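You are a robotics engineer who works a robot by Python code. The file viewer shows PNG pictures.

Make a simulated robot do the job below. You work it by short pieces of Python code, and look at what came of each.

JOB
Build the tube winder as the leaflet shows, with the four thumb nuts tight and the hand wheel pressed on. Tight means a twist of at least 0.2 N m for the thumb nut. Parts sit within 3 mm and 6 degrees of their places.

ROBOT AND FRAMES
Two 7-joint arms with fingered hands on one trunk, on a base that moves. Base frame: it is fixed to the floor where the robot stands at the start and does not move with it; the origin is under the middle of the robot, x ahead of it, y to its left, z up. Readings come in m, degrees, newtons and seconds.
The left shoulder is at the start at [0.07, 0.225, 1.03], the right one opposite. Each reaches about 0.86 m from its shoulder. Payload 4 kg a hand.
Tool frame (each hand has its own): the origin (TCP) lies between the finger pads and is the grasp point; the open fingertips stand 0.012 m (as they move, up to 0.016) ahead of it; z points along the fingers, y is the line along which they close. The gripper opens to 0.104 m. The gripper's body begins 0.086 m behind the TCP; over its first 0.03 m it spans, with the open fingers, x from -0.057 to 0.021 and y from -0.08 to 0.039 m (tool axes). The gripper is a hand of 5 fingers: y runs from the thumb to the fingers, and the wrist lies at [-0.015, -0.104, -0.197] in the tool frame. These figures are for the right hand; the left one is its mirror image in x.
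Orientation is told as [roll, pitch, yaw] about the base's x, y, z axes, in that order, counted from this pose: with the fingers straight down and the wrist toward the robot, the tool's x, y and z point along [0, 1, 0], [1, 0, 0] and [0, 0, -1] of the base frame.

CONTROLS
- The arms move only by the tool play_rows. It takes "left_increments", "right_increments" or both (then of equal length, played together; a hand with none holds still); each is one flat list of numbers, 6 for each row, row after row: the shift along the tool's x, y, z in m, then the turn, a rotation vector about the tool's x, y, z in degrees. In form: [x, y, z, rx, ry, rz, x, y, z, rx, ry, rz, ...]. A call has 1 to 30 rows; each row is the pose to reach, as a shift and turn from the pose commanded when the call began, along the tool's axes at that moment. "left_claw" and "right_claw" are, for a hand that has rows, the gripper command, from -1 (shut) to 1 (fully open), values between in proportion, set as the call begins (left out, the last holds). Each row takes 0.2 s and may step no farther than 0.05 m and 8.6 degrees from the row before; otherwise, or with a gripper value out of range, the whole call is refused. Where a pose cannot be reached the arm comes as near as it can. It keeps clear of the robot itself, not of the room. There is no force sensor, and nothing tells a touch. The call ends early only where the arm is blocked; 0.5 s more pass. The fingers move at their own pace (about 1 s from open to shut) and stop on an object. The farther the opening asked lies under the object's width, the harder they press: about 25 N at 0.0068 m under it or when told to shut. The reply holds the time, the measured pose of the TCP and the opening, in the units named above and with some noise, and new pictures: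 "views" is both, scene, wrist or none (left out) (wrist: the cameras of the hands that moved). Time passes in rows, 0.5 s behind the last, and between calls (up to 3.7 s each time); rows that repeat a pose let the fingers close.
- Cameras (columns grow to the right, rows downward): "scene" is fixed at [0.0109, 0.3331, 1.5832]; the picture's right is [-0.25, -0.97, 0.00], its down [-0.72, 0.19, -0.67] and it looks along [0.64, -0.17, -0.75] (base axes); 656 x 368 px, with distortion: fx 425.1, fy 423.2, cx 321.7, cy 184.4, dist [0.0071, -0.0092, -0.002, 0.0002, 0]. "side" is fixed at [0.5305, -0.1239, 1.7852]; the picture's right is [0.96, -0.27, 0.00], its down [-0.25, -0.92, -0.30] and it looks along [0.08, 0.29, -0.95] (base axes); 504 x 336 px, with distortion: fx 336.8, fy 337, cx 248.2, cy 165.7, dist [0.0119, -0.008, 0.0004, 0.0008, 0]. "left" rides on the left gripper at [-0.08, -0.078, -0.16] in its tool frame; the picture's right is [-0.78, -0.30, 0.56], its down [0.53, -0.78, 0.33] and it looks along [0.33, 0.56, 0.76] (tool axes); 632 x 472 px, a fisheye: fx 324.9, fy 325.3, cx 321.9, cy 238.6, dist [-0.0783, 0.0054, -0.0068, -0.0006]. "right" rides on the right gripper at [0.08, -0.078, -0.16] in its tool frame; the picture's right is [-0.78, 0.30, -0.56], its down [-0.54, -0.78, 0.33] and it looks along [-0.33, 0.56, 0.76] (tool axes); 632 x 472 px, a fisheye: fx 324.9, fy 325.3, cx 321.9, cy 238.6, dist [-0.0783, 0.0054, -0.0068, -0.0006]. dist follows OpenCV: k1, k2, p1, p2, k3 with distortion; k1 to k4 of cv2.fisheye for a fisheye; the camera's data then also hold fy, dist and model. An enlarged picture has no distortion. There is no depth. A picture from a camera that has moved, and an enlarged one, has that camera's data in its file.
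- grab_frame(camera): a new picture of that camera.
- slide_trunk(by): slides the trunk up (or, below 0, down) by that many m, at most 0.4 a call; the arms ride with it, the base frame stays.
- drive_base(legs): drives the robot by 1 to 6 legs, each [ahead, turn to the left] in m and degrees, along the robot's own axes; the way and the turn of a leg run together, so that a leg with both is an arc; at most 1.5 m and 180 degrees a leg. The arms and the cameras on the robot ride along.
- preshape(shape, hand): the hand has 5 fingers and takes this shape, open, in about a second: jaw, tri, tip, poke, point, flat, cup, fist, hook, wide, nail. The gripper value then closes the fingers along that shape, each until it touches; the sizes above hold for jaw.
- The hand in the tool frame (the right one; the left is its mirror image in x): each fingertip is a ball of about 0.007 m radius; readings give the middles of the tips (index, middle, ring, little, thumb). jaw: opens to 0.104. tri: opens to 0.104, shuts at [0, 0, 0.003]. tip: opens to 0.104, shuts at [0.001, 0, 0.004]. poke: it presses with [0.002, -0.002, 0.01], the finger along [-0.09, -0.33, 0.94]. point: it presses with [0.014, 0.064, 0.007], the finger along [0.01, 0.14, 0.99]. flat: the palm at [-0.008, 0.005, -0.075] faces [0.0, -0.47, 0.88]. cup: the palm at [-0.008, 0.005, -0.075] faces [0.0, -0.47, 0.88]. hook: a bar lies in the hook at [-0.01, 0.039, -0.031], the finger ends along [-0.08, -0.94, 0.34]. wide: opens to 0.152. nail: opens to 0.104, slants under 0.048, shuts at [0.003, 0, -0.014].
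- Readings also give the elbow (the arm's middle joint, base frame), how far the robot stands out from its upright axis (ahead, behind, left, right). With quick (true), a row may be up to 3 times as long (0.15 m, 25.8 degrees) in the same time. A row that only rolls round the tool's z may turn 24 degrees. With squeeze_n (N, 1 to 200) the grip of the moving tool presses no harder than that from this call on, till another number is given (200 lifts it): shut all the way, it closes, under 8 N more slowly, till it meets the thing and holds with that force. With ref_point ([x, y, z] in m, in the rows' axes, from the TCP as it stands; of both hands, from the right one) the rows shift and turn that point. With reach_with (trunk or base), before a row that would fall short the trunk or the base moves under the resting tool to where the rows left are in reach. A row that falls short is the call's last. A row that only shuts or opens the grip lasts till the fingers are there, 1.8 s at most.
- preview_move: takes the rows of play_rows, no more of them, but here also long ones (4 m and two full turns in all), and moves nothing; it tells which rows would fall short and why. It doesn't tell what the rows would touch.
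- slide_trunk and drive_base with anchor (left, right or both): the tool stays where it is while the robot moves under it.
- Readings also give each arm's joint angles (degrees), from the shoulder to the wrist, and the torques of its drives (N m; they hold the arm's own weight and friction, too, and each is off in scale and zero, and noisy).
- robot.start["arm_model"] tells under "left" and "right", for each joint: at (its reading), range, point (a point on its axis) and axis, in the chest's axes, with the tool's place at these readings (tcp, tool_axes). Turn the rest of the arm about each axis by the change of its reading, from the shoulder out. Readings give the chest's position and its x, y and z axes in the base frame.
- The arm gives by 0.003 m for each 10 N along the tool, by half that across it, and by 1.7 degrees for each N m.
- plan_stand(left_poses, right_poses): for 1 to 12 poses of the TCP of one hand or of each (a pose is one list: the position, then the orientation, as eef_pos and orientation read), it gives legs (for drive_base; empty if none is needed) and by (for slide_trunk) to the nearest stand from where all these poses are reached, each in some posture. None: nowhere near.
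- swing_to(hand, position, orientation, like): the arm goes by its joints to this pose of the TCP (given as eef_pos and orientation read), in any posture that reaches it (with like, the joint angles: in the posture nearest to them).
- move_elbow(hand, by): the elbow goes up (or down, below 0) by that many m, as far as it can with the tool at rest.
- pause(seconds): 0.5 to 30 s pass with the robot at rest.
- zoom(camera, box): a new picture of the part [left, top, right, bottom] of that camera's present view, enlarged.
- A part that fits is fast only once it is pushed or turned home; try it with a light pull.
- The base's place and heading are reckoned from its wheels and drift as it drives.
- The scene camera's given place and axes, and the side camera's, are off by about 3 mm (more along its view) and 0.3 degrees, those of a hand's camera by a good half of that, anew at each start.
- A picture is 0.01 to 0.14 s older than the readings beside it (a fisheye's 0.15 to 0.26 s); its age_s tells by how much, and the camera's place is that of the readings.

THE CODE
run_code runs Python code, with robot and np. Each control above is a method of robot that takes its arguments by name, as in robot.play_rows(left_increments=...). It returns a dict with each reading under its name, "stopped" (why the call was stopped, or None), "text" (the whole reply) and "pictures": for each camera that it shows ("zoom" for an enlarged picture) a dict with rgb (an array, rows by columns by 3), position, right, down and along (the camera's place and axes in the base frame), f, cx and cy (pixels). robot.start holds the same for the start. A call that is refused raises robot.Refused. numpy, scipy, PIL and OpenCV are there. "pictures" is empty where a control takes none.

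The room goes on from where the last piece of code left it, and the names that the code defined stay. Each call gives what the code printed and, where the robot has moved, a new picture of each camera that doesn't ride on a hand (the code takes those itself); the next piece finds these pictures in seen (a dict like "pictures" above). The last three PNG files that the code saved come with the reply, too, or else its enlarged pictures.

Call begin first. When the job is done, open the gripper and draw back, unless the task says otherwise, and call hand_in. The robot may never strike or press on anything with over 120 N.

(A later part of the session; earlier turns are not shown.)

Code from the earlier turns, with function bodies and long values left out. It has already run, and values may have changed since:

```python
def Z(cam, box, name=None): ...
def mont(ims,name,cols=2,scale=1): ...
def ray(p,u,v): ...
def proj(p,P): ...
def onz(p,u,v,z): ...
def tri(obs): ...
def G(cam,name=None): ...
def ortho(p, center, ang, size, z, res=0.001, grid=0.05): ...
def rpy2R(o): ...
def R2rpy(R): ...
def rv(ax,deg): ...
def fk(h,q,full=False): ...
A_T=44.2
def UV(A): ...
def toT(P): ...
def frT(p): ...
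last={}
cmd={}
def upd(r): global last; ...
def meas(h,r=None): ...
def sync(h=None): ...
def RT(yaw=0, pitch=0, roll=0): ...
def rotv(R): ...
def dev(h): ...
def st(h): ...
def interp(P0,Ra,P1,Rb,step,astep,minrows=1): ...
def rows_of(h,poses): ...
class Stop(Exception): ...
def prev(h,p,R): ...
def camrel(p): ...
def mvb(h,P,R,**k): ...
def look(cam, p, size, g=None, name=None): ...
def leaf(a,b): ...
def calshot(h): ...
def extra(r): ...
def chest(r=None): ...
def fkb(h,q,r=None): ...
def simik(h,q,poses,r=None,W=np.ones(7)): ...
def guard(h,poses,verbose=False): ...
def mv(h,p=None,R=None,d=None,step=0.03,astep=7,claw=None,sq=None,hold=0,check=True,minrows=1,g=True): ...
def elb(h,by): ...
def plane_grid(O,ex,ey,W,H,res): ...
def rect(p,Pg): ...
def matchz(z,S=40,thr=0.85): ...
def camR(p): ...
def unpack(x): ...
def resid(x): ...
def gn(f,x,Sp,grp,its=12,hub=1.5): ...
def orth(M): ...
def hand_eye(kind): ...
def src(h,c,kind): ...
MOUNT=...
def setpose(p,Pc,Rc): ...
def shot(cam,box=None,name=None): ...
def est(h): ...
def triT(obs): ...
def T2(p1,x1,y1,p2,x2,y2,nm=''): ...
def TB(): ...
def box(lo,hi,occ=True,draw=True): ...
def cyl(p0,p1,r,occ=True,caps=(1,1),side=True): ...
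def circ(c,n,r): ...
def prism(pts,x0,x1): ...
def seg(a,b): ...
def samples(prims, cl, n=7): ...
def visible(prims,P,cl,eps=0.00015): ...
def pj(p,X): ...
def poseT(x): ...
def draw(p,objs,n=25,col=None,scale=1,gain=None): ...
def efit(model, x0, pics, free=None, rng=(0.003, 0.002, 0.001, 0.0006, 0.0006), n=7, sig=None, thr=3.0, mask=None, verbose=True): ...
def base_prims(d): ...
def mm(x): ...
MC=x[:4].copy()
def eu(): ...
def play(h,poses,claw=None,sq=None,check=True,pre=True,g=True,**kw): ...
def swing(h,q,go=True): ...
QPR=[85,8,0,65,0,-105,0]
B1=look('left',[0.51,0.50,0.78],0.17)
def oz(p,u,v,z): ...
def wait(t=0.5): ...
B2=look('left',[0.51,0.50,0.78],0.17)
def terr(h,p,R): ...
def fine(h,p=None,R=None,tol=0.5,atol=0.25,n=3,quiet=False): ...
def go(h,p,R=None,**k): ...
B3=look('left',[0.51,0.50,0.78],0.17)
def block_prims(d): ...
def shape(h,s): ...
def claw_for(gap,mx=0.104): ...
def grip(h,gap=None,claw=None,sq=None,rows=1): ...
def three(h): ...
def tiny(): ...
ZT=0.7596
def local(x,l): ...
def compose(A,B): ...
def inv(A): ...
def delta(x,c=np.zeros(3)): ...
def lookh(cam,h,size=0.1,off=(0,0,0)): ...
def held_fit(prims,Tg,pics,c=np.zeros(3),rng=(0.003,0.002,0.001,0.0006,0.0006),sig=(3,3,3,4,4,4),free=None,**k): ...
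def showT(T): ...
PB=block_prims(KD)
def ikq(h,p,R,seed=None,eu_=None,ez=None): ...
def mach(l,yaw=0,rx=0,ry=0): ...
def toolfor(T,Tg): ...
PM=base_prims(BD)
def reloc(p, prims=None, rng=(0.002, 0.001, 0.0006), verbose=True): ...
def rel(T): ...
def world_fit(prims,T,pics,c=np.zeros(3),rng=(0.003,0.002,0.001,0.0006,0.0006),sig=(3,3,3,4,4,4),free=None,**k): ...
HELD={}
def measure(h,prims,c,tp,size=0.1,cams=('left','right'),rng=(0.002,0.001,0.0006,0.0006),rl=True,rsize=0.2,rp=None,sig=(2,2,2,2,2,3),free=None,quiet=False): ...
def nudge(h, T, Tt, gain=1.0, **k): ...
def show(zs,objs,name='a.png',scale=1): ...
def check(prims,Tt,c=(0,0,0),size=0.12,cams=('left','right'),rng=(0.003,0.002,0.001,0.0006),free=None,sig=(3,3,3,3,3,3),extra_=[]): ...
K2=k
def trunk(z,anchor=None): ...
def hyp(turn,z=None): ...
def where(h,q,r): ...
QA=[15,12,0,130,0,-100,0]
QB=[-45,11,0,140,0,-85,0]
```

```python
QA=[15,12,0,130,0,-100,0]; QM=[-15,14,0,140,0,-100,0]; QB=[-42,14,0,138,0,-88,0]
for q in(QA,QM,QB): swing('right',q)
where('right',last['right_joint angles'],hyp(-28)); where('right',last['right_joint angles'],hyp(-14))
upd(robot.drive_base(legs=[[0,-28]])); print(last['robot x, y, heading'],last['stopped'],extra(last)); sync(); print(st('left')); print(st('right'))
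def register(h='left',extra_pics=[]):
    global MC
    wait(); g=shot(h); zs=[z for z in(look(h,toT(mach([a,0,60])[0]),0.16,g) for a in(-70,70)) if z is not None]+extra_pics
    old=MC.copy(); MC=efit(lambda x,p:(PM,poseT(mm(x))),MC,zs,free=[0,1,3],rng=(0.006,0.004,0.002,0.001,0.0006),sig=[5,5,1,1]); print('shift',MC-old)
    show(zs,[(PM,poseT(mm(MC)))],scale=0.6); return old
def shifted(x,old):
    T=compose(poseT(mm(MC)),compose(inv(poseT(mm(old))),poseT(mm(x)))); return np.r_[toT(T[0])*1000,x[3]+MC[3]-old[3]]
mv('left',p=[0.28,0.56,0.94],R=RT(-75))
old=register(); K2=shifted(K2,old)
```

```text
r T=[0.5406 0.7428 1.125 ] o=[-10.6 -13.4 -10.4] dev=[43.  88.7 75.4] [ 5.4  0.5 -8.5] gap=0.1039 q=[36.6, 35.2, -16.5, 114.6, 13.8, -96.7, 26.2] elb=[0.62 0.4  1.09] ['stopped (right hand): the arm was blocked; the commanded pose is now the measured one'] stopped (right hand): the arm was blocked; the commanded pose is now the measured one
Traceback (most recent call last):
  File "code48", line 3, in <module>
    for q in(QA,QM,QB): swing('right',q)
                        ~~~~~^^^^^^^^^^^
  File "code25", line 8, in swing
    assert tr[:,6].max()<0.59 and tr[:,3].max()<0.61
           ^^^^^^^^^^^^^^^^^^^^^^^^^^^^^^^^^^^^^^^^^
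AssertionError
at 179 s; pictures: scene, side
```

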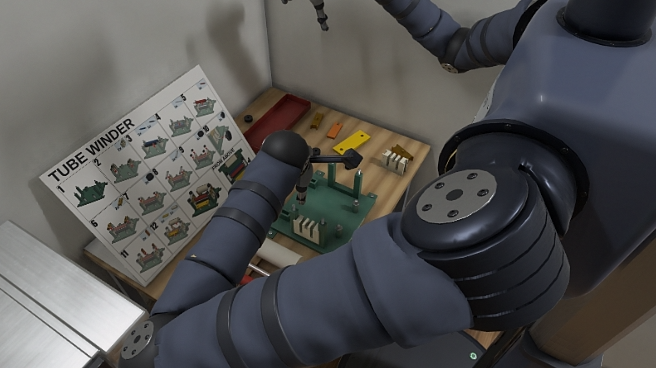

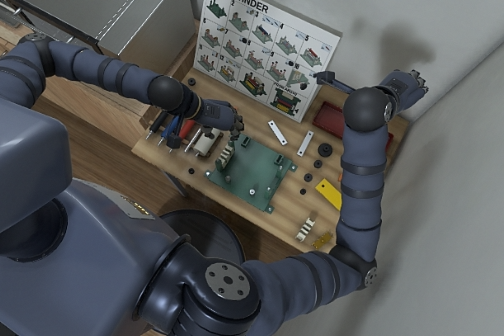

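```python
print(last['right_joint torques'],toT(last['chest position']))
elb('right',-0.06); sync('right'); print(st('right'),last['right_joint torques'])
def swing(*a,**k): raise Exception('do not use near the wall')
mv('right',p=[0.50,0.62,0.99],R=RT(0),step=0.015,astep=4); print(st('right'))
mv('right',p=[0.50,0.50,0.92],R=RT(0),step=0.015,astep=4); print(st('right'))
```

```text
[13.35, 4.96, 4.37, 3.41, -0.54, 0.55, 0.02] [0.212  0.1565 1.2989]
elbow [0.528 0.414 1.044] [] None
r T=[0.5393 0.7428 1.1237] o=[-10.8 -13.7 -10.3] dev=[0. 0. 0.] [0. 0. 0.] gap=0.1039 q=[33.2, 16.2, -1.4, 114.7, -1.2, -98.8, 5.7] elb=[0.53 0.42 1.05] [13.86, 4.11, 1.44, 4.38, -0.29, 0.8, 0.09]
r T=[0.5008 0.6188 0.9922] o=[ 0.1 -0.2  0.1] dev=[ 0.8 -1.2  2.2] [0.2 0.1 0.1] gap=0.1039 q=[6.3, 13.3, 9.0, 127.6, 16.4, -97.5, 1.0] elb=[0.52 0.28 0.98]
r T=[0.5011 0.4985 0.9219] o=[ 0.  -0.4 -0. ] dev=[ 1.1 -1.5  1.9] [ 0.4  0.  -0. ] gap=0.1039 q=[-24.8, 11.5, 14.6, 139.6, 18.9, -78.9, -0.6] elb=[0.51 0.11 1.  ]
at 188 s; pictures: scene, side
```

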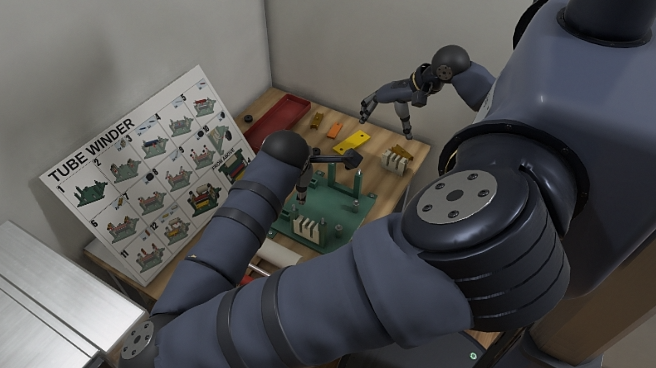

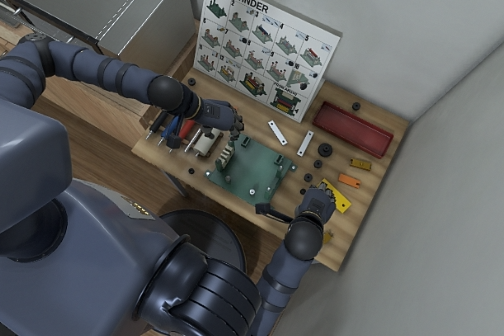

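```python
grip('right',0.02)
mv('right',p=[0.485,0.34,0.85],R=RT(0,20),step=0.015,astep=4); print(st('right'))
where('right',last['right_joint angles'],hyp(-28)); where('right',last['right_joint angles'],hyp(-14))
```

```text
gap 0.0202 [[0.0057, 0.0147, 0.0032], [-0.0109, 0.0158, 0.0028], [-0.0269, 0.0182, 0.0004], [-0.0431, 0.0199, -0.0121], [0.0005, -0.0141, 0.002]]
r T=[0.4859 0.338  0.8496] o=[ 0.2 19.8  0.3] dev=[ 0.9 -2.  -0.4] [0.2 0.2 0.2] gap=0.0184 q=[-48.8, 13.0, 11.0, 141.4, 16.2, -76.1, 2.9] elb=[ 0.51 -0.    1.07]
[-48.8, 13.0, 11.0, 141.4, 16.2, -76.1, 2.9] tcp [0.54 0.19 0.85] wrist [0.54 0.15 1.07] elbow [ 0.4  -0.13  1.07] cam [0.46 0.21 1.03] sh [0.44 0.11 1.3 ]
[-48.8, 13.0, 11.0, 141.4, 16.2, -76.1, 2.9] tcp [0.52 0.27 0.85] wrist [0.53 0.23 1.07] elbow [ 0.47 -0.07  1.07] cam [0.44 0.27 1.03] sh [0.45 0.17 1.3 ]
at 194 s; pictures: scene, side
```

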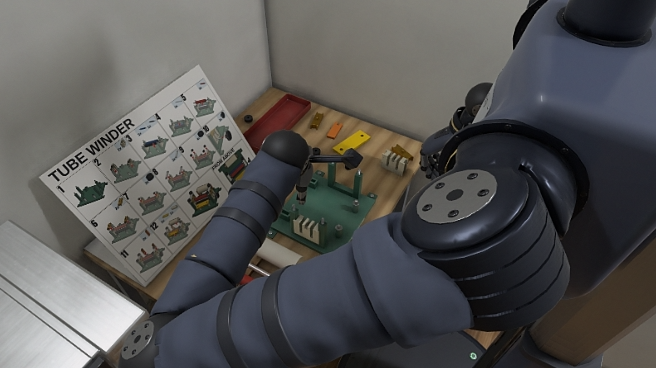

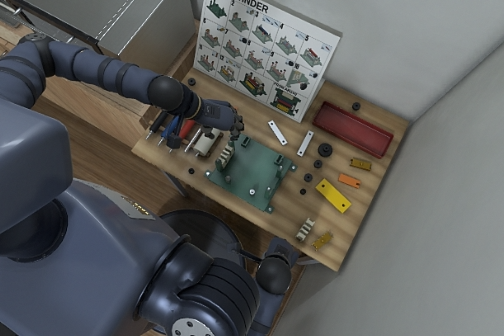

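```python
upd(robot.drive_base(legs=[[0,-28]])); print(last['robot x, y, heading'],last['stopped'],extra(last)); sync(); print(st('left')); print(st('right'))
def register(h='left',extra_pics=[]):
    global MC
    wait(); g=shot(h); zs=[z for z in(look(h,toT(mach([a,0,60])[0]),0.16,g) for a in(-70,70)) if z is not None]+extra_pics
    old=MC.copy(); MC=efit(lambda x,p:(PM,poseT(mm(x))),MC,zs,free=[0,1,3],rng=(0.006,0.004,0.002,0.001,0.0006),sig=[5,5,1,1]); print('shift',MC-old)
    show(zs,[(PM,poseT(mm(MC)))],scale=0.6); return old
def shifted(x,old):
    T=compose(poseT(mm(MC)),compose(inv(poseT(mm(old))),poseT(mm(x)))); return np.r_[toT(T[0])*1000,x[3]+MC[3]-old[3]]
mv('left',p=[0.28,0.56,0.94],R=RT(-75))
old=register(); K2=shifted(K2,old)
```

```text
[0.2603, -0.0406, 15.5] None []
l T=[0.4064 0.499  0.948 ] o=[ -0.3  -0.5 -88.4] dev=[0. 0. 0.] [0. 0. 0.] gap=0.0388 q=[52.9, 34.8, -80.3, 120.8, 42.7, -59.8, 25.7] elb=[0.   0.61 1.13]
r T=[0.5408 0.1865 0.8506] o=[  0.1  19.7 -28.4] dev=[0. 0. 0.] [0. 0. 0.] gap=0.0184 q=[-48.9, 12.7, 11.1, 141.4, 15.9, -76.1, 3.2] elb=[ 0.4  -0.13  1.07]
fit [307.81 544.88 760.     0.06] n 571 inl 0.62
shift [-0.1835  0.3796  0.     -0.0391]
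at 198 s; pictures: scene, side, a.png
```

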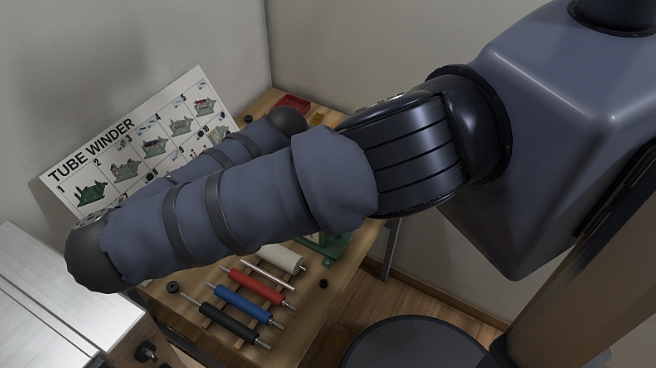

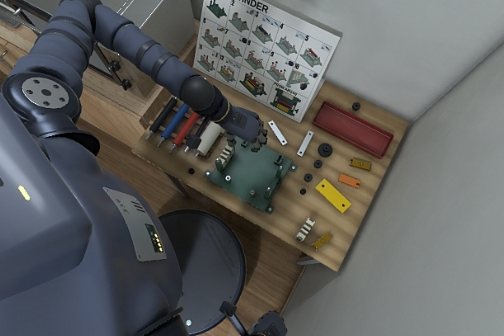

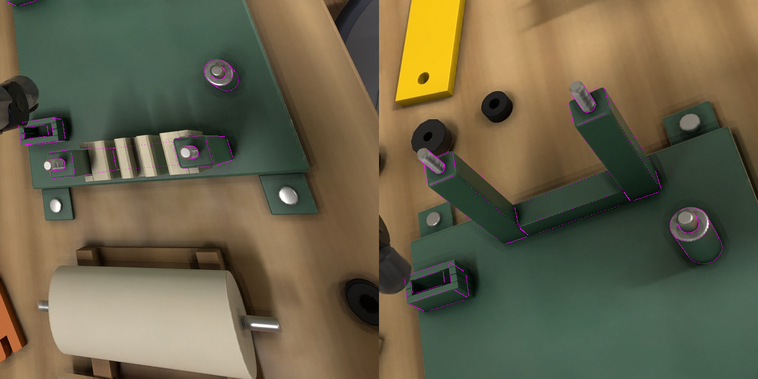

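```python
print(st('left'))
pg=local(K2,[0,-2.5,32]); Rg=RT(-90+K2[3]+1.0)
mv('left',p=[0.50,0.49,0.92],R=Rg); go('left',pg+[0,0,0.06],Rg); print(st('left'))
z=look('left',pg,0.1); k=efit(lambda x,p:(PB,poseT(mm(x))),K2,[z],free=[0,1,3]); K2=k
pg=local(K2,[0,-2.5,32])
mv('left',p=pg,step=0.01); fine('left',n=2)
a=look('left',pg,0.12)
grip('left',0.0145,sq=25,rows=3); wait(); print(st('left'))
mv('left',d=[0,0,0.03],step=0.008); wait()
HELD['left']=compose(inv(a['tool']),poseT(mm(K2)))
Tb,zs=measure('left',PB,[0,0,28],toT(cmd['left'][0]),cams=('left',),rl=False,rng=(0.004,0.003,0.002,0.001,0.0006),sig=(3,3,3,3,3,5)); print(showT(Tb))
mont([a,draw(zs[0],[(PB,Tb)])],'a.png',scale=0.7)
```

```text
l T=[0.2797 0.5634 0.9398] o=[  0.   -0.3 -75.2] dev=[-0.3  3.4 -0.2] [ 0.1 -0.3 -0.2] gap=0.0388 q=[45.4, 60.2, -75.6, 130.3, 40.6, -51.0, 28.8] elb=[-0.13  0.58  1.17]
fine l [0.5393 0.4737 0.8513] [-0.  -0.7 -0. ] [-0.4   0.01 -0.07]
l T=[0.5384 0.4735 0.8509] o=[ -0.4  -0.1 -97.4] dev=[-0.9 -0.2 -0.4] [-0.4 -0.  -0.1] gap=0.0388 q=[50.6, 9.9, -85.8, 85.8, 45.8, -47.7, 10.1] elb=[0.14 0.57 1.09]
fit [538.55 474.26 759.29  -5.04] n 222 inl 0.87
fine l [0.5383 0.4718 0.7913] [ 0.2 -0.1  0.2] [0.06 0.23 0.01]
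gap 0.0164 [[-0.0056, 0.0151, 0.0047], [0.0108, 0.0156, 0.0023], [0.0287, 0.0126, -0.0004], [0.0426, 0.0114, -0.0128], [-0.0012, -0.016, 0.0022]]
l T=[0.5375 0.472  0.7916] o=[  0.1   0.3 -97.3] dev=[-0.8  0.2  0.3] [0.1 0.3 0. ] gap=0.0164 q=[46.5, 7.4, -88.4, 76.4, 44.2, -40.2, 6.8] elb=[0.14 0.55 1.07]
fit [-0.7   0.04  1.22  1.39  1.29  1.07] n 161 inl 0.84
(array([536.8, 474.3, 789.8]), array([ 1.36,  1.24, -3.98]))
at 214 s; pictures: scene, side, a.png
```

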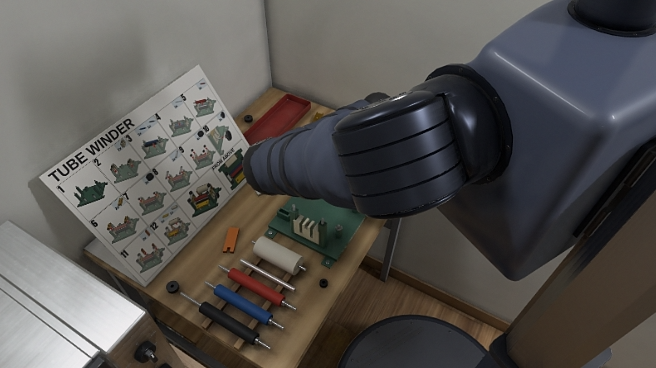

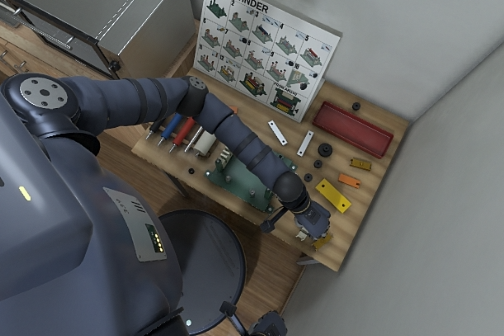

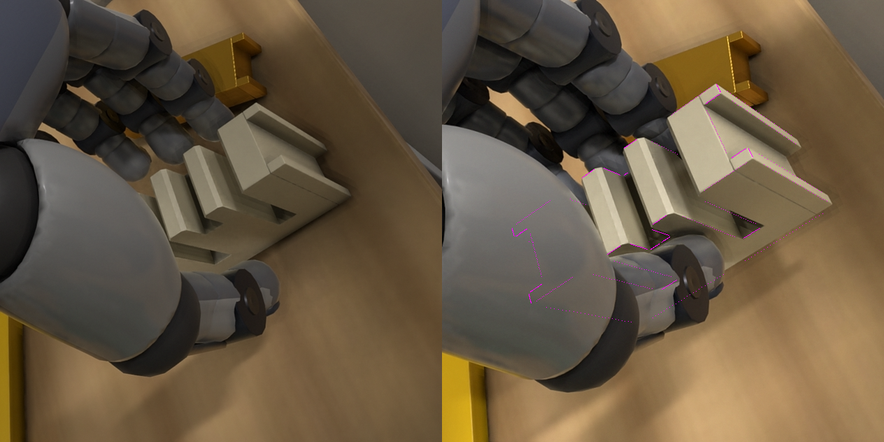

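```python
mv('left',d=[0,0,0.11],step=0.02)
p,R=toolfor(mach([84,0,130]),HELD['left']); mv('left',p=p,R=R); print(st('left'))
WR={'left':np.array([0.015,-0.1044,-0.1972]),'right':np.array([-0.015,-0.1045,-0.1973])}
def bywrist(h,w,R): return toT(frT(w)-R@WR[h])
def pix(h,p,R,t):
    P=frT(p); c=dict(G_[h]); c['position']=P+R@MOUNT[h][0]; c['right'],c['down'],c['along']=(R@MOUNT[h][1]).T; return np.round(proj(c,frT(t))[0]),np.round(toT(c['position']),2)
G_={'left':shot('left'),'right':shot('right')}
tp=toT(mach([84,0,105])[0])
for o in[(10,-20,0),(20,-20,0),(25,-25,0)]:
    R=RT(*o); p=bywrist('right',[0.54,0.17,1.03],R); print(o,p,pix('right',p,R,tp))
R=RT(22,-22); mv('right',p=bywrist('right',[0.54,0.17,1.03],R),R=R,step=0.015,astep=4); print(st('right'))
p,R=toolfor(mach([84,0,103]),HELD['left']); go('left',p,R,step=0.01)
Tb,zs=measure('left',PB,[0,0,28],tp,rng=(0.003,0.002,0.001,0.0006)); print(np.round(rel(Tb),2))
show(zs,[(PB,Tb),(PM,poseT(mm(MC)))])
```

```text
l T=[0.3917 0.5436 0.9203] o=[ -1.4  -1.  -93.3] dev=[-0.9  1.2 -0.8] [-0.1  0.1 -0. ] gap=0.0146 q=[53.3, 39.7, -80.9, 113.0, 54.3, -49.2, 9.1] elb=[-0.02  0.61  1.14]
(10, -20, 0) [0.4965 0.3306 0.8803] (array([285., 125.]), array([0.44, 0.19, 1.  ]))
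(20, -20, 0) [0.4692 0.3206 0.8803] (array([332., 157.]), array([0.44, 0.17, 1.  ]))
(25, -25, 0) [0.4511 0.3251 0.8953] (array([335., 198.]), array([0.44, 0.17, 1.01]))
r T=[0.4634 0.3226 0.8863] o=[  0.4 -21.9  21.8] dev=[ 1.3 -0.1  0.1] [-0.2  0.3 -0.1] gap=0.0184 q=[-42.9, 43.9, -10.6, 133.3, 54.9, -24.3, -37.7] elb=[ 0.57 -0.13  1.11]
fine l [0.3926 0.5424 0.8941] [-0.2  0.7 -0.2] [ 0.25  0.14 -0.  ]
fit [-0.66  0.18 -1.27 -1.32 -1.43  0.56] n 335 inl 0.91
[ 83.03   0.65 101.43  -1.08  -1.3    0.55]
at 229 s; pictures: scene, side, a.png
```

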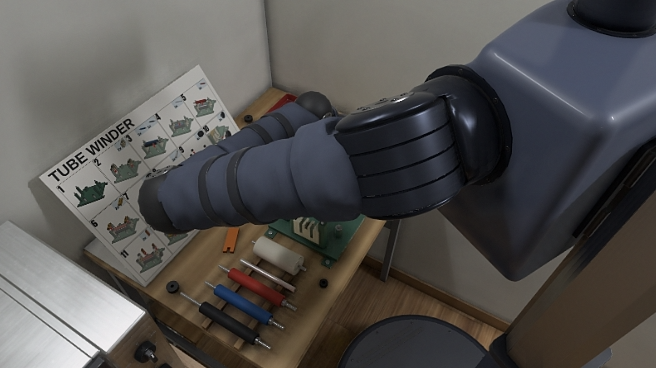

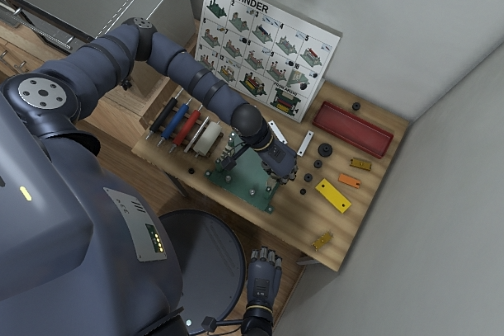

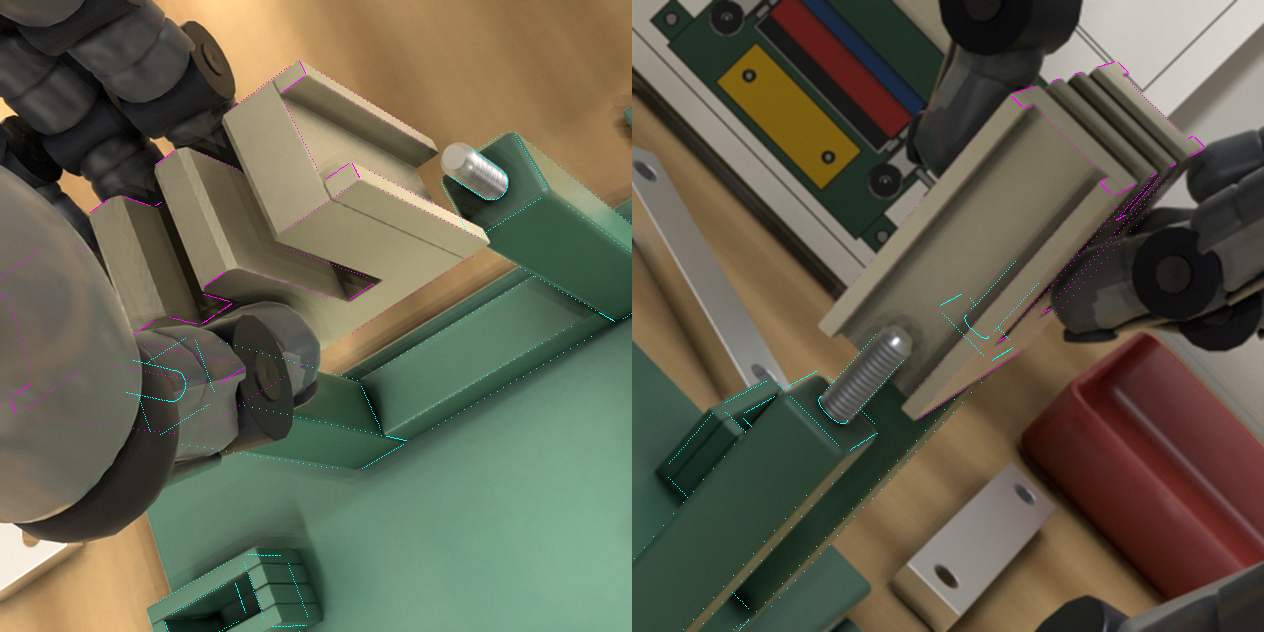

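```python
def align(h,prims,c,Tt,T,tp,n=4,tol=0.45,atol=0.6,axes=(3,4,5),**k):
    for i in range(n):
        nudge(h,T,Tt,step=0.004)
        T,zs=measure(h,prims,c,tp,quiet=True,**k); e=rel(T)-rel(Tt); e[3:]=(e[3:]+180)%360-180; print('err',np.round(e,2))
        if np.abs(e[:2]).max()<tol and np.abs(e[list(axes)]).max()<atol: break
    return T,zs
Tb,zs=align('left',PB,[0,0,28],mach([84,0,99]),Tb,tp)
for dz in (0.008,0.012,0.014):
    mv('left',d=[0,0,-dz],step=0.002); print(st('left'))
    P,R=compose(cmd['left'],HELD['left'])
    Tb,zs=measure('left',PB,[0,0,28],toT(P)+[0,-0.01,0.015],rng=(0.004,0.002,0.001,0.0006)); print(np.round(rel(Tb),2))
    if np.abs(rel(Tb)[3:]).max()>3.5: break
print(last['left_fingertips'])
show(zs,[(PB,Tb),(PM,poseT(mm(MC)))],scale=0.7)
```

```text
err [ 0.57 -0.32  0.68 -0.09 -0.11  0.01]
err [-0.01 -0.78  0.38 -0.07 -0.17 -0.04]
err [-0.98  0.46  0.19  0.29  0.14  0.01]
err [ 0.9  -0.2  -0.13 -0.12 -0.13  0.02]
l T=[0.3924 0.5412 0.8827] o=[ -0.1   0.3 -93.8] dev=[-2.4 -0.6  0.4] [ 0.3 -0.1  0. ] gap=0.0153 q=[50.2, 37.6, -82.6, 109.0, 50.1, -47.5, 8.1] elb=[-0.02  0.6   1.12]
fit [-0.13 -0.44 -1.34 -2.08 -0.18  0.7 ] n 272 inl 0.82
[83.22 -2.14 88.5  -2.22 -0.31  0.73]
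l T=[0.3939 0.5406 0.8703] o=[ -0.1   0.3 -93.8] dev=[-0.9 -1.2  0. ] [ 0.3 -0.1  0. ] gap=0.0153 q=[49.3, 37.0, -83.0, 107.4, 49.5, -46.2, 7.4] elb=[-0.01  0.6   1.12]
fit [-0.06 -0.21 -0.06 -0.6   0.18 -0.02] n 286 inl 0.82
[84.15 -2.36 76.83 -2.77 -0.1   0.71]
l T=[0.3945 0.5428 0.8559] o=[ -0.2   0.3 -93.8] dev=[-0.3  1.  -0.4] [ 0.2 -0.1  0. ] gap=0.0153 q=[48.2, 36.4, -83.4, 105.2, 49.0, -44.5, 6.4] elb=[-0.01  0.6   1.11]
fit [ 0.16  0.21  0.92  1.69  0.18 -0.43] n 329 inl 0.86
[84.27 -0.1  63.56 -1.11  0.07  0.26]
[[-0.0049, 0.0151, 0.0041], [0.0118, 0.0158, 0.0046], [0.0266, 0.013, 0.0004], [0.0426, 0.0113, -0.0112], [0.0008, -0.0181, 0.0035]]
at 239 s; pictures: scene, side, a.png
```

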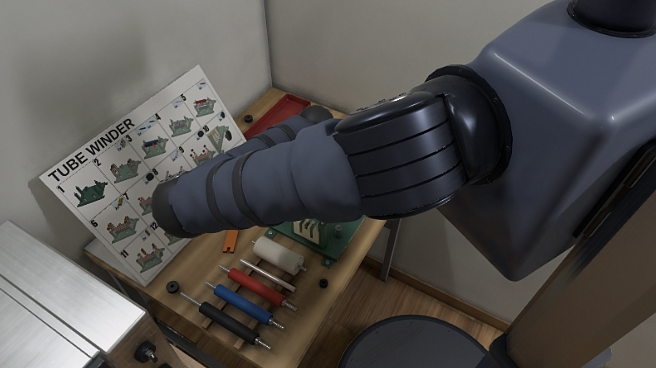

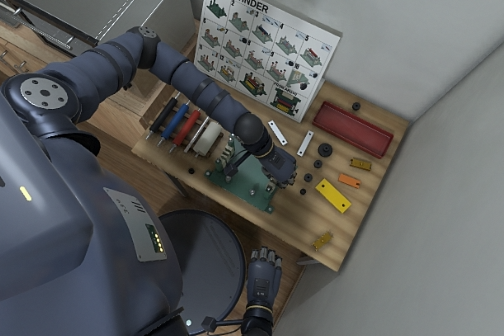

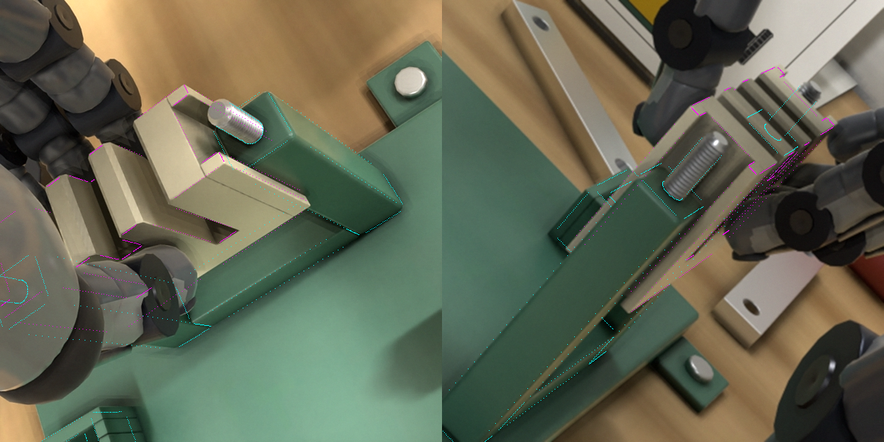

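```python
for dz in (0.012,0.012,0.012):
    mv('left',d=[0,0,-dz],step=0.003); print(st('left')[:90],last['left_fingertips'][3])
    if dev('left')[0][2]>2.5: break
P,R=compose(cmd['left'],HELD['left'])
Tb,zs=measure('left',PB,[0,0,28],toT(P)+[0,-0.01,0.025],rng=(0.004,0.002,0.001,0.0006)); print(np.round(rel(Tb),2))
show(zs,[(PB,Tb),(PM,poseT(mm(MC)))],scale=0.7)
```

```text
l T=[0.3927 0.5407 0.8437] o=[ -0.2   0.4 -93.7] dev=[-2.1 -1.2 -0.6] [ 0.2 -0.   0.1] gap [0.0426, 0.0113, -0.0112]
l T=[0.3928 0.5412 0.8338] o=[ -0.1   0.3 -93.8] dev=[-1.9 -0.6  1.5] [ 0.3 -0.1  0. ] gap [0.0426, 0.0113, -0.0112]
l T=[0.3938 0.5422 0.8206] o=[ -0.2   0.3 -93.8] dev=[-1.   0.4  0.3] [ 0.2 -0.1  0. ] gap [0.0426, 0.0113, -0.0112]
fit [-0.08  0.45  0.46  1.07  0.43 -0.25] n 300 inl 0.89
[83.16 -0.49 28.41 -0.04  0.51 -0.09]
at 243 s; pictures: scene, side, a.png
```

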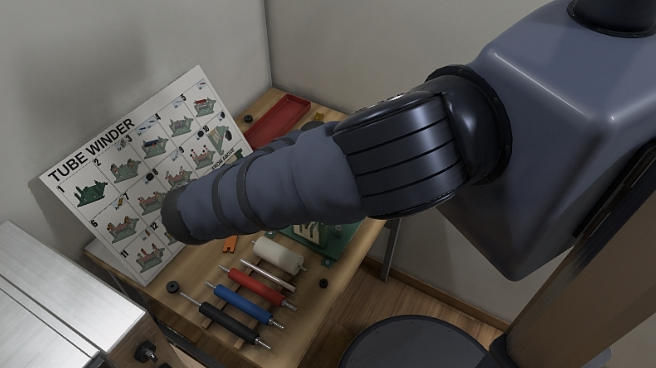

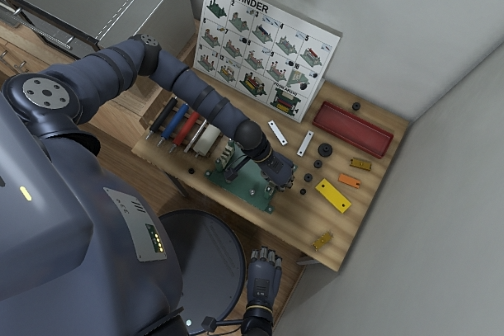

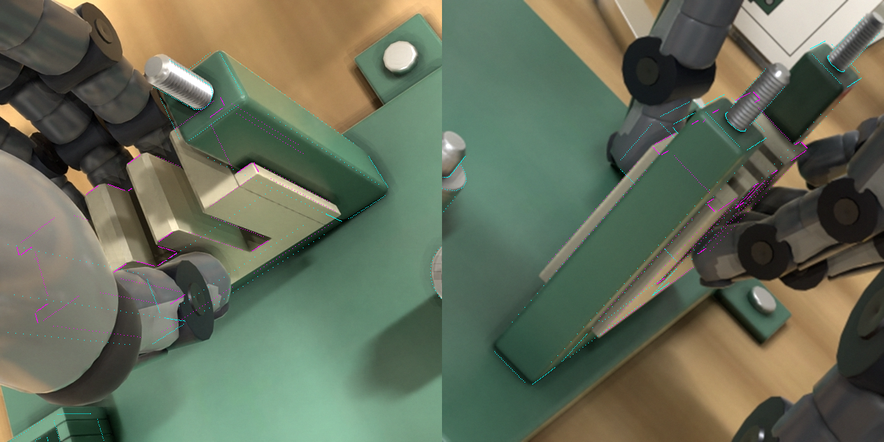

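```python
mv('left',d=[0,0,-0.002]); grip('left',0.042); mv('left',d=[0,0,0.095],step=0.015); wait()
TBR,zs=check(PB,mach([84,0,26]),c=(0,0,28))
print(st('left'))
for p,R in [([-0.04,0.585,0.79],RT(90)),([-0.04,0.585,0.92],RT(90)),([0.308,0.53,0.81],RT(0)),([0.308,0.53,0.92],RT(0))]:
    q=ikq('left',p,R,seed=[45,40,-80,110,30,-60,90],ez=1.15)
```

```text
gap 0.0429 [[-0.0063, 0.0278, 0.0031], [0.0107, 0.0273, 0.0035], [0.0273, 0.0279, -0.0002], [0.0422, 0.0301, -0.012], [0.0009, -0.0291, 0.0028]]
fit [ 0.38 -0.09 -0.44  0.03 -0.05 -0.45] n 398 inl 0.91
at [84.41 -0.08 25.56  0.03 -0.05 -0.45]
l T=[0.3937 0.5414 0.914 ] o=[ -0.2   0.3 -93.7] dev=[-1.1 -0.4  0.7] [ 0.2 -0.1  0.1] gap=0.0431 q=[52.8, 38.3, -81.2, 112.4, 52.2, -50.9, 9.4] elb=[-0.01  0.61  1.14]
ik [ 12.  65. -61. 111.  37. -97. 169.] err 0.0 elbow [-0.19  0.5   1.15]
ik [  -0.   75.  -33.  130.   48. -112.  167.] err 0.0 elbow [-0.22  0.49  1.2 ]
ik [  63.   20. -122.  111.   23.  -94.  141.] err 0.0 elbow [0.09 0.62 1.15]
ik [  61.   28. -102.  127.   25. -110.  128.] err 0.0 elbow [0.05 0.62 1.15]
at 247 s; pictures: scene, side, a.png
```

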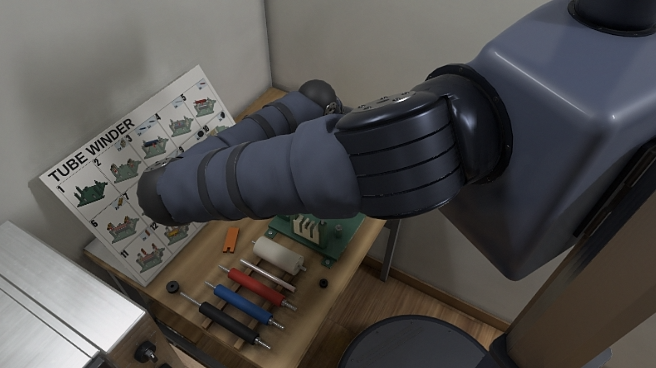

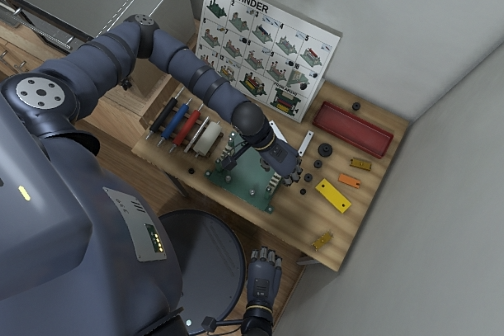

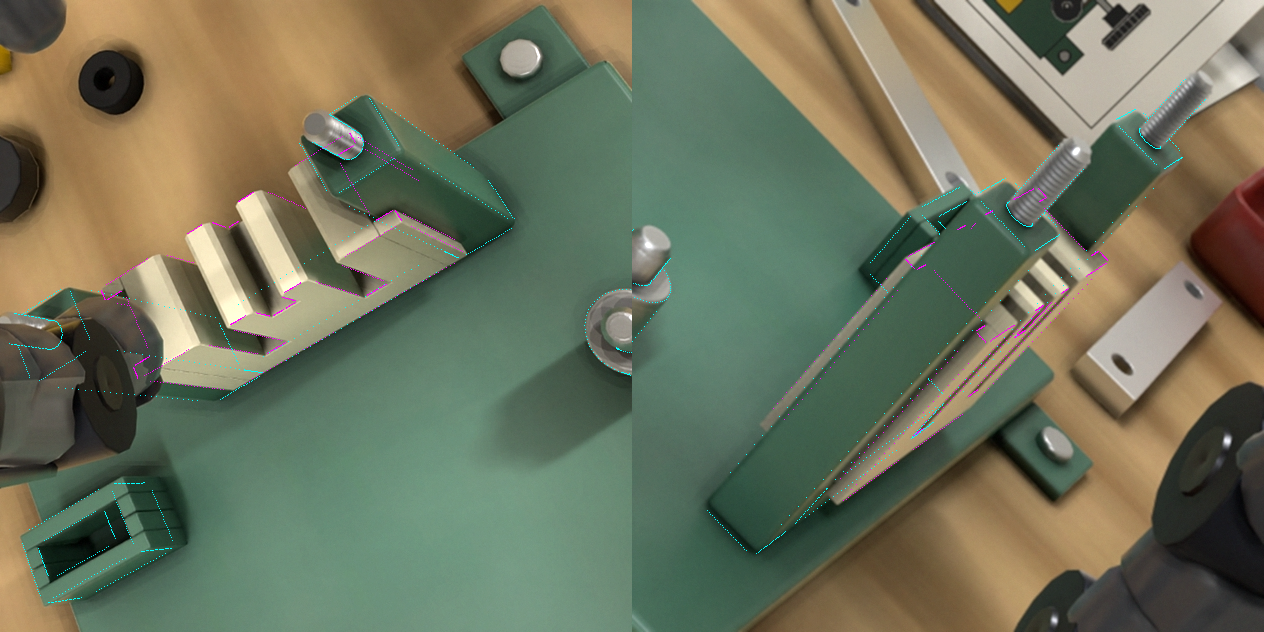

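```python
def brass_prims(d):
    t,L,Lc,g,H,r,hp=np.array(d)/1000
    pr=[box([-t,-Lc,0],[t,Lc,H],draw=False),cyl([0,0,H],[0,0,H+hp],r,caps=(1,0))]
    for b in(-1,1):
        for a in(-1,1):
            pr.append(box([min(a*g,a*t),min(b*Lc,b*L),0],[max(a*g,a*t),max(b*Lc,b*L),H],draw=False))
            pr+=[seg([a*t,b*L,0],[a*t,b*L,H]),seg([a*g,b*L,0],[a*g,b*L,H]),seg([a*t,0,0],[a*t,b*L,0]),seg([a*t,0,H],[a*t,b*L,H]),seg([a*g,b*Lc,H],[a*g,b*L,H]),seg([a*g,b*L,H],[a*t,b*L,H])]
        pr.append(seg([-g,b*Lc,H],[g,b*Lc,H]))
    return pr
mv('left',p=[0.50,0.55,0.90],R=RT(-70)); wait(); z1=look('left',[0.60,0.48,0.77],0.11); zr=look('right',[0.60,0.48,0.77],0.11)
mv('left',p=[0.58,0.49,0.86],R=RT(-110)); wait(); z2=look('left',[0.60,0.48,0.77],0.11); print(st('left'))
print(T2(B2,858,77,B3,302,706,'pin')); 
RD=[10.5,32.6,27.7,7.6,14,3,7]; R1=[601,479,759.6,-20]
ps=[z1,z2,B3,B1]
x=efit(lambda x,p:(brass_prims(x[4:]),poseT(mm(x[:4]))),np.r_[R1,RD],ps[:2],free=[0,1,3,8],rng=(0.006,0.004,0.002,0.001))
x=efit(lambda x,p:(brass_prims(x[4:]),poseT(mm(x[:4]))),x,ps[:2],free=[0,1,3,4,5,6,7,8,9],rng=(0.001,0.0006)); R1=x[:4]; RD=x[4:]
mont([draw(p,[(brass_prims(RD),poseT(mm(R1)))]) for p in ps[:2]],'a.png')
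```

```text
l T=[0.5794 0.4901 0.8588] o=[   0.4    0.1 -109.8] dev=[-0.6  0.1 -1.2] [ 0.4 -0.   0.2] gap=0.0431 q=[55.7, 2.8, -85.6, 71.2, 66.1, -45.4, -16.3] elb=[0.18 0.56 1.12]
pin [0.6003 0.4734 0.7754] [0.4, 0.4]
[0.6003 0.4734 0.7754]
fit [607.38 479.14 759.6  -23.61  10.5   32.6   27.7    7.6   -0.05   3.     7.  ] n 173 inl 0.46
fit [607.43 478.69 759.6  -22.93  11.05  32.12  28.56   8.01  -0.02   2.93   7.  ] n 243 inl 0.88
at 251 s; pictures: scene, side, a.png
```

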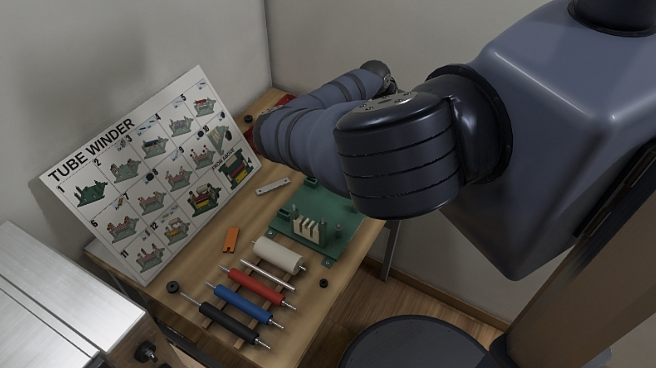

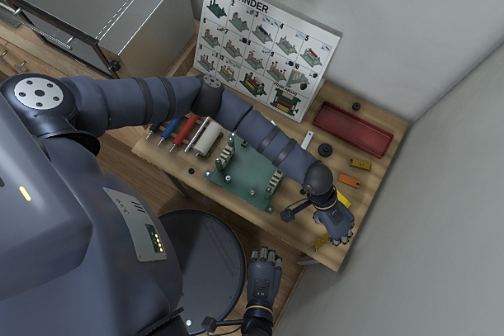

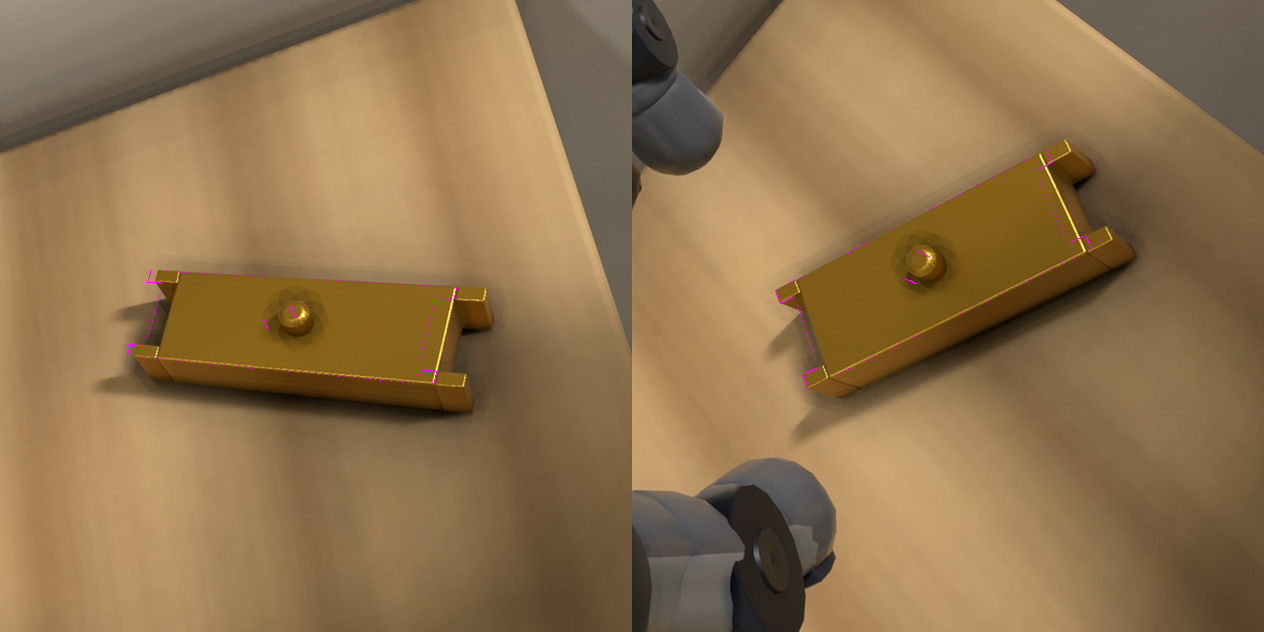

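```python
c1=T2(z1,133,346,z2,804,378); c2=T2(z1,465,386,z2,1113,239); c3=T2(z1,485,289,z2,1066,140); c4=T2(z1,157,270,z2,776,293)
cc=(c1+c2+c3+c4)/4; dv=(c1+c4-c2-c3)
R1=[cc[0]*1000,cc[1]*1000,759.6,np.degrees(np.arctan2(-dv[0],dv[1]))]; RD[4]=cc[2]*1000-759.6; RD=[10.5,32.6,27.7,7.6,RD[4],3,6]; print(R1,RD)
x=efit(lambda x,p:(brass_prims(x[4:]),poseT(mm(x[:4]))),np.r_[R1,RD],ps[:2],free=[0,1,3,4,5,6,7,8,9],rng=(0.0015,0.001,0.0006)); R1=x[:4]; RD=x[4:]
mont([draw(p,[(brass_prims(RD),poseT(mm(R1)))]) for p in ps[:2]],'a.png',scale=0.7)
```

```text
[0.6034 0.5072 0.7758] [0.0, 0.0]
 [0.5702 0.4479 0.79  ] [0.4, 0.4]
 [0.5885 0.4405 0.7892] [0.3, 0.3]
 [0.6119 0.4966 0.7901] [0.0, 0.0]
[np.float64(593.5), np.float64(473.04999999999995), 759.6, np.float64(-26.12646992109025)] [10.5, 32.6, 27.7, 7.6, np.float64(26.675000000000068), 3, 6]
fit [593.34 473.05 759.6  -25.44  10.07  31.91  28.76   8.61  26.28   2.38   6.  ] n 206 inl 0.71
at 251 s; pictures: a.png
```

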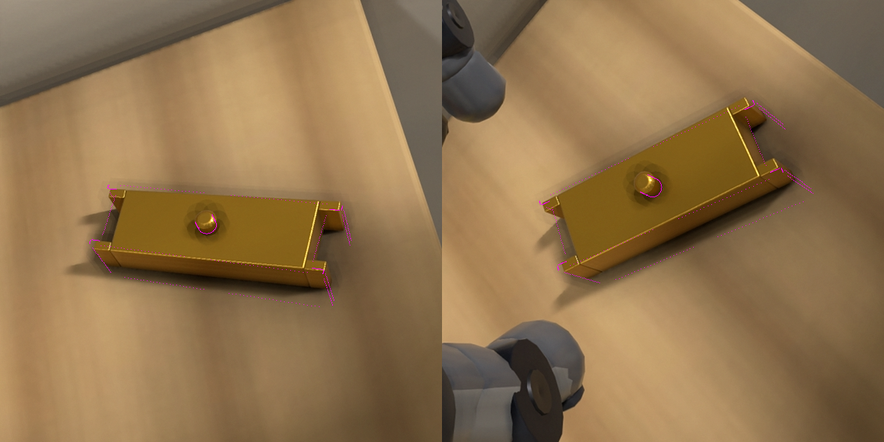

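```python
def from2(p,a,b,z):
    A=oz(p,*a,z); B=oz(p,*b,z); c=(A+B)/2; d=B-A
    return np.array([c[0]*1000,c[1]*1000,z*1000,np.degrees(np.arctan2(-d[0],d[1]))]),np.linalg.norm(d)*1000
print(oz(z2,1136,255,ZT),[oz(z2,1113,239,ZT+h) for h in(0.010,0.012,0.014,0.016)])
R1,_=from2(z2,(1066,196),(813,325),ZT+0.012); R1[2]=759.6; print(R1,_)
RD=[10.5,32.6,27.7,7.6,12,3,6]
ps=[z1,z2]+([zr] if zr else [])
x=efit(lambda x,p:(brass_prims(x[4:]),poseT(mm(x[:4]))),np.r_[R1,RD],ps,free=[0,1,3,8],rng=(0.003,0.002,0.001))
x=efit(lambda x,p:(brass_prims(x[4:]),poseT(mm(x[:4]))),x,ps,free=[0,1,3,4,5,6,7,8,9],rng=(0.001,0.0006)); R1=x[:4]; RD=x[4:]
mont([draw(p,[(brass_prims(RD),poseT(mm(R1)))]) for p in ps],'a.png',cols=3,scale=0.7)
```

```text
[0.5777 0.4489 0.7596] [array([0.5789, 0.449 , 0.7696]), array([0.5781, 0.4489, 0.7716]), array([0.5773, 0.4488, 0.7736]), array([0.5765, 0.4487, 0.7756])]
[600.8406 474.3005 759.6    -22.8306] 55.77916206717677
fit [599.61 474.73 759.6  -23.2   10.5   32.6   27.7    7.6   13.87   3.     6.  ] n 377 inl 0.67
fit [599.55 474.75 759.6  -23.15  10.36  32.59  27.43   7.67  13.99   2.76   6.  ] n 333 inl 0.8
at 251 s; pictures: a.png
```

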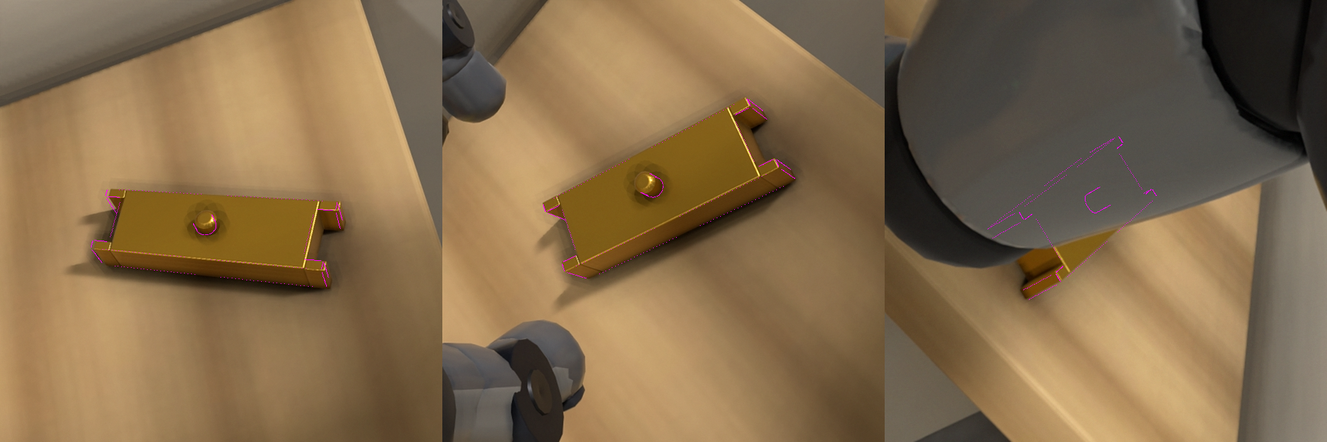

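```python
RD=np.array([10.5,32.6,27.6,7.65,14,2.85,6]); PR=brass_prims(RD)
pg=local(R1,[0,-2.5,12.5]); Rg=RT(-90+R1[3]+1)
go('left',pg+[0,0,0.03],Rg); mv('left',p=pg,step=0.008); fine('left',n=1,tol=0.8)
a=look('left',pg,0.1)
grip('left',0.0145,sq=25,rows=3)
mv('left',d=[0,0,0.02],step=0.008); wait()
HELD['left']=compose(inv(a['tool']),poseT(mm(R1)))
Tb,zs=measure('left',PR,[0,0,10],toT(cmd['left'][0]),cams=('left',),rl=False,rng=(0.003,0.002,0.001,0.0006),sig=(2,2,2,2,2,5)); print(showT(Tb))
R1=np.array([505,478,759.6,-55.])
p,R=toolfor(poseT(mm(R1)),HELD['left']); R=RT(R2rpy(R)[2]-A_T)
mv('left',p=p+[0,0,0.02],R=R,step=0.02); print(st('left'))
mv('left',p=[p[0],p[1],pg[2]+0.0005],step=0.005); grip('left',0.042); mv('left',d=[0,0,0.08],step=0.015); wait()
z=look('left',R1[:3]/1000,0.11); R1=efit(lambda x,p:(PR,poseT(mm(x))),R1,[z],free=[0,1,3],rng=(0.004,0.003,0.002,0.001,0.0006))
mont([draw(zs[0],[(PR,Tb)]),draw(z,[(PR,poseT(mm(R1)))])],'a.png',scale=0.7)
```

```text
fine l [0.5986 0.4725 0.8021] [-0.3  1.2 -0. ] [0.28 0.12 0.34]
fine l [0.5986 0.4725 0.7721] [0.2 0.4 0.4] [-0.45  0.16 -0.13]
gap 0.0173 [[-0.0063, 0.0159, 0.004], [0.0108, 0.0161, 0.0042], [0.0275, 0.0139, 0.0011], [0.043, 0.0137, -0.0116], [-0.0003, -0.0145, 0.0022]]
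fit [-0.45 -0.2  -1.   -0.22 -0.28  1.04] n 116 inl 0.89
(array([598.9, 475.1, 777.6]), array([ -0.24,  -0.28, -22.13]))
l T=[0.5019 0.4774 0.7945] o=[  -0.1   -0.4 -145.6] dev=[-1.9  0.8  1. ] [-0.4 -0.1 -0.4] gap=0.0169 q=[50.1, 5.1, -84.5, 62.6, 90.4, -56.9, -72.4] elb=[0.16 0.55 1.09]
gap 0.0415 [[-0.006, 0.0279, 0.0036], [0.0112, 0.0279, 0.0028], [0.0271, 0.0278, 0.0004], [0.0421, 0.0303, -0.012], [0.0001, -0.0285, 0.0022]]
fit [503.92 478.34 759.6  -52.44] n 148 inl 0.92
at 269 s; pictures: scene, side, a.png
```

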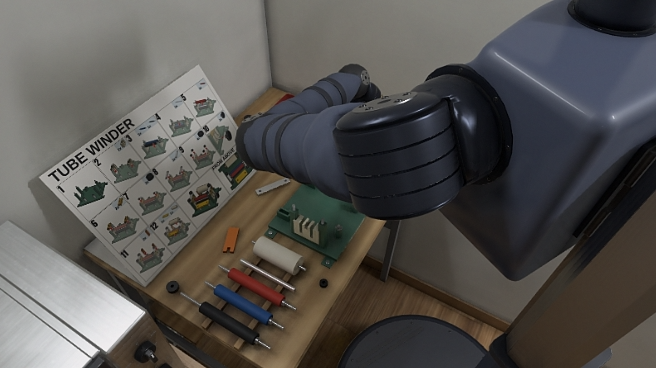

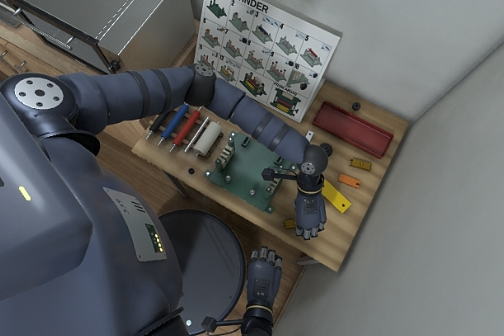

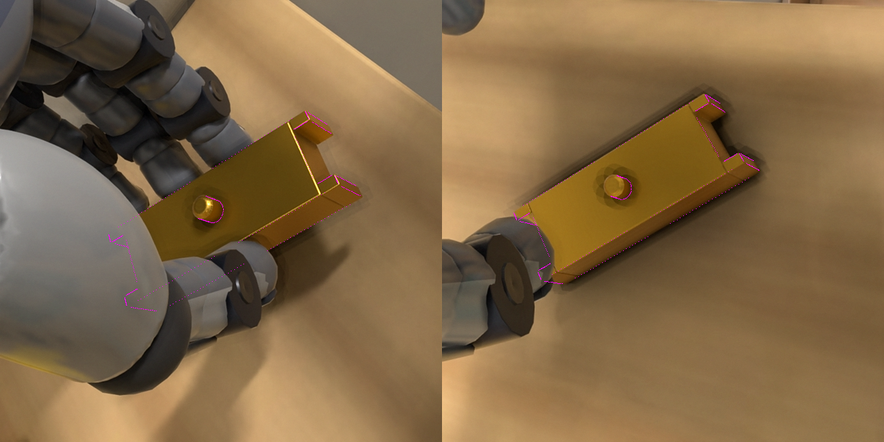

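```python
SV={}
PTS=dict(wheel=([0.478,0.74,0.77],0.08),nut1=([0.478,0.685,0.765],0.06),nut2=([0.474,0.63,0.765],0.06),buf1=([0.4807,0.578,0.765],0.06),brass2=([0.595,0.755,0.77],0.1),fork1=([0.588,0.688,0.765],0.1),yel=([0.567,0.62,0.765],0.15),bar1=([0.413,0.728,0.765],0.12),bar2=([0.316,0.717,0.765],0.12),nut3=([0.496,0.935,0.765],0.12))
def survey(h,names):
    wait(); g=shot(h)
    for n in names:
        z=look(h,*PTS[n],g)
        if z is not None: SV.setdefault(n,[]).append(z)
mv('left',p=[0.47,0.62,0.93],R=RT(-90)); survey('left',PTS)
mv('left',p=[0.50,0.76,0.92],R=RT(-110)); survey('left',PTS); print(st('left'))
mv('left',p=[0.42,0.68,0.93],R=RT(-30)); survey('left',PTS); print(st('left'))
mont([SV[n][i] for n in('wheel','nut1','buf1','fork1','nut3') for i in(0,1,-1)],'a.png',cols=6,scale=0.42)
```

```text
l T=[0.5018 0.7606 0.918 ] o=[  -0.4   -0.1 -110.2] dev=[ 1.8  0.6 -2. ] [-0.4  0.  -0.2] gap=0.0425 q=[68.2, 3.9, -66.9, 26.1, 97.3, -64.9, -72.6] elb=[0.19 0.6  1.18]
l T=[0.421  0.6793 0.9284] o=[ -0.2   0.2 -30.1] dev=[ 1.  -0.7 -1.6] [-0.3 -0.1 -0.1] gap=0.0425 q=[56.4, 28.4, -77.7, 99.0, 26.1, -75.5, 70.5] elb=[0.04 0.61 1.14]
at 277 s; pictures: scene, side, a.png
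```

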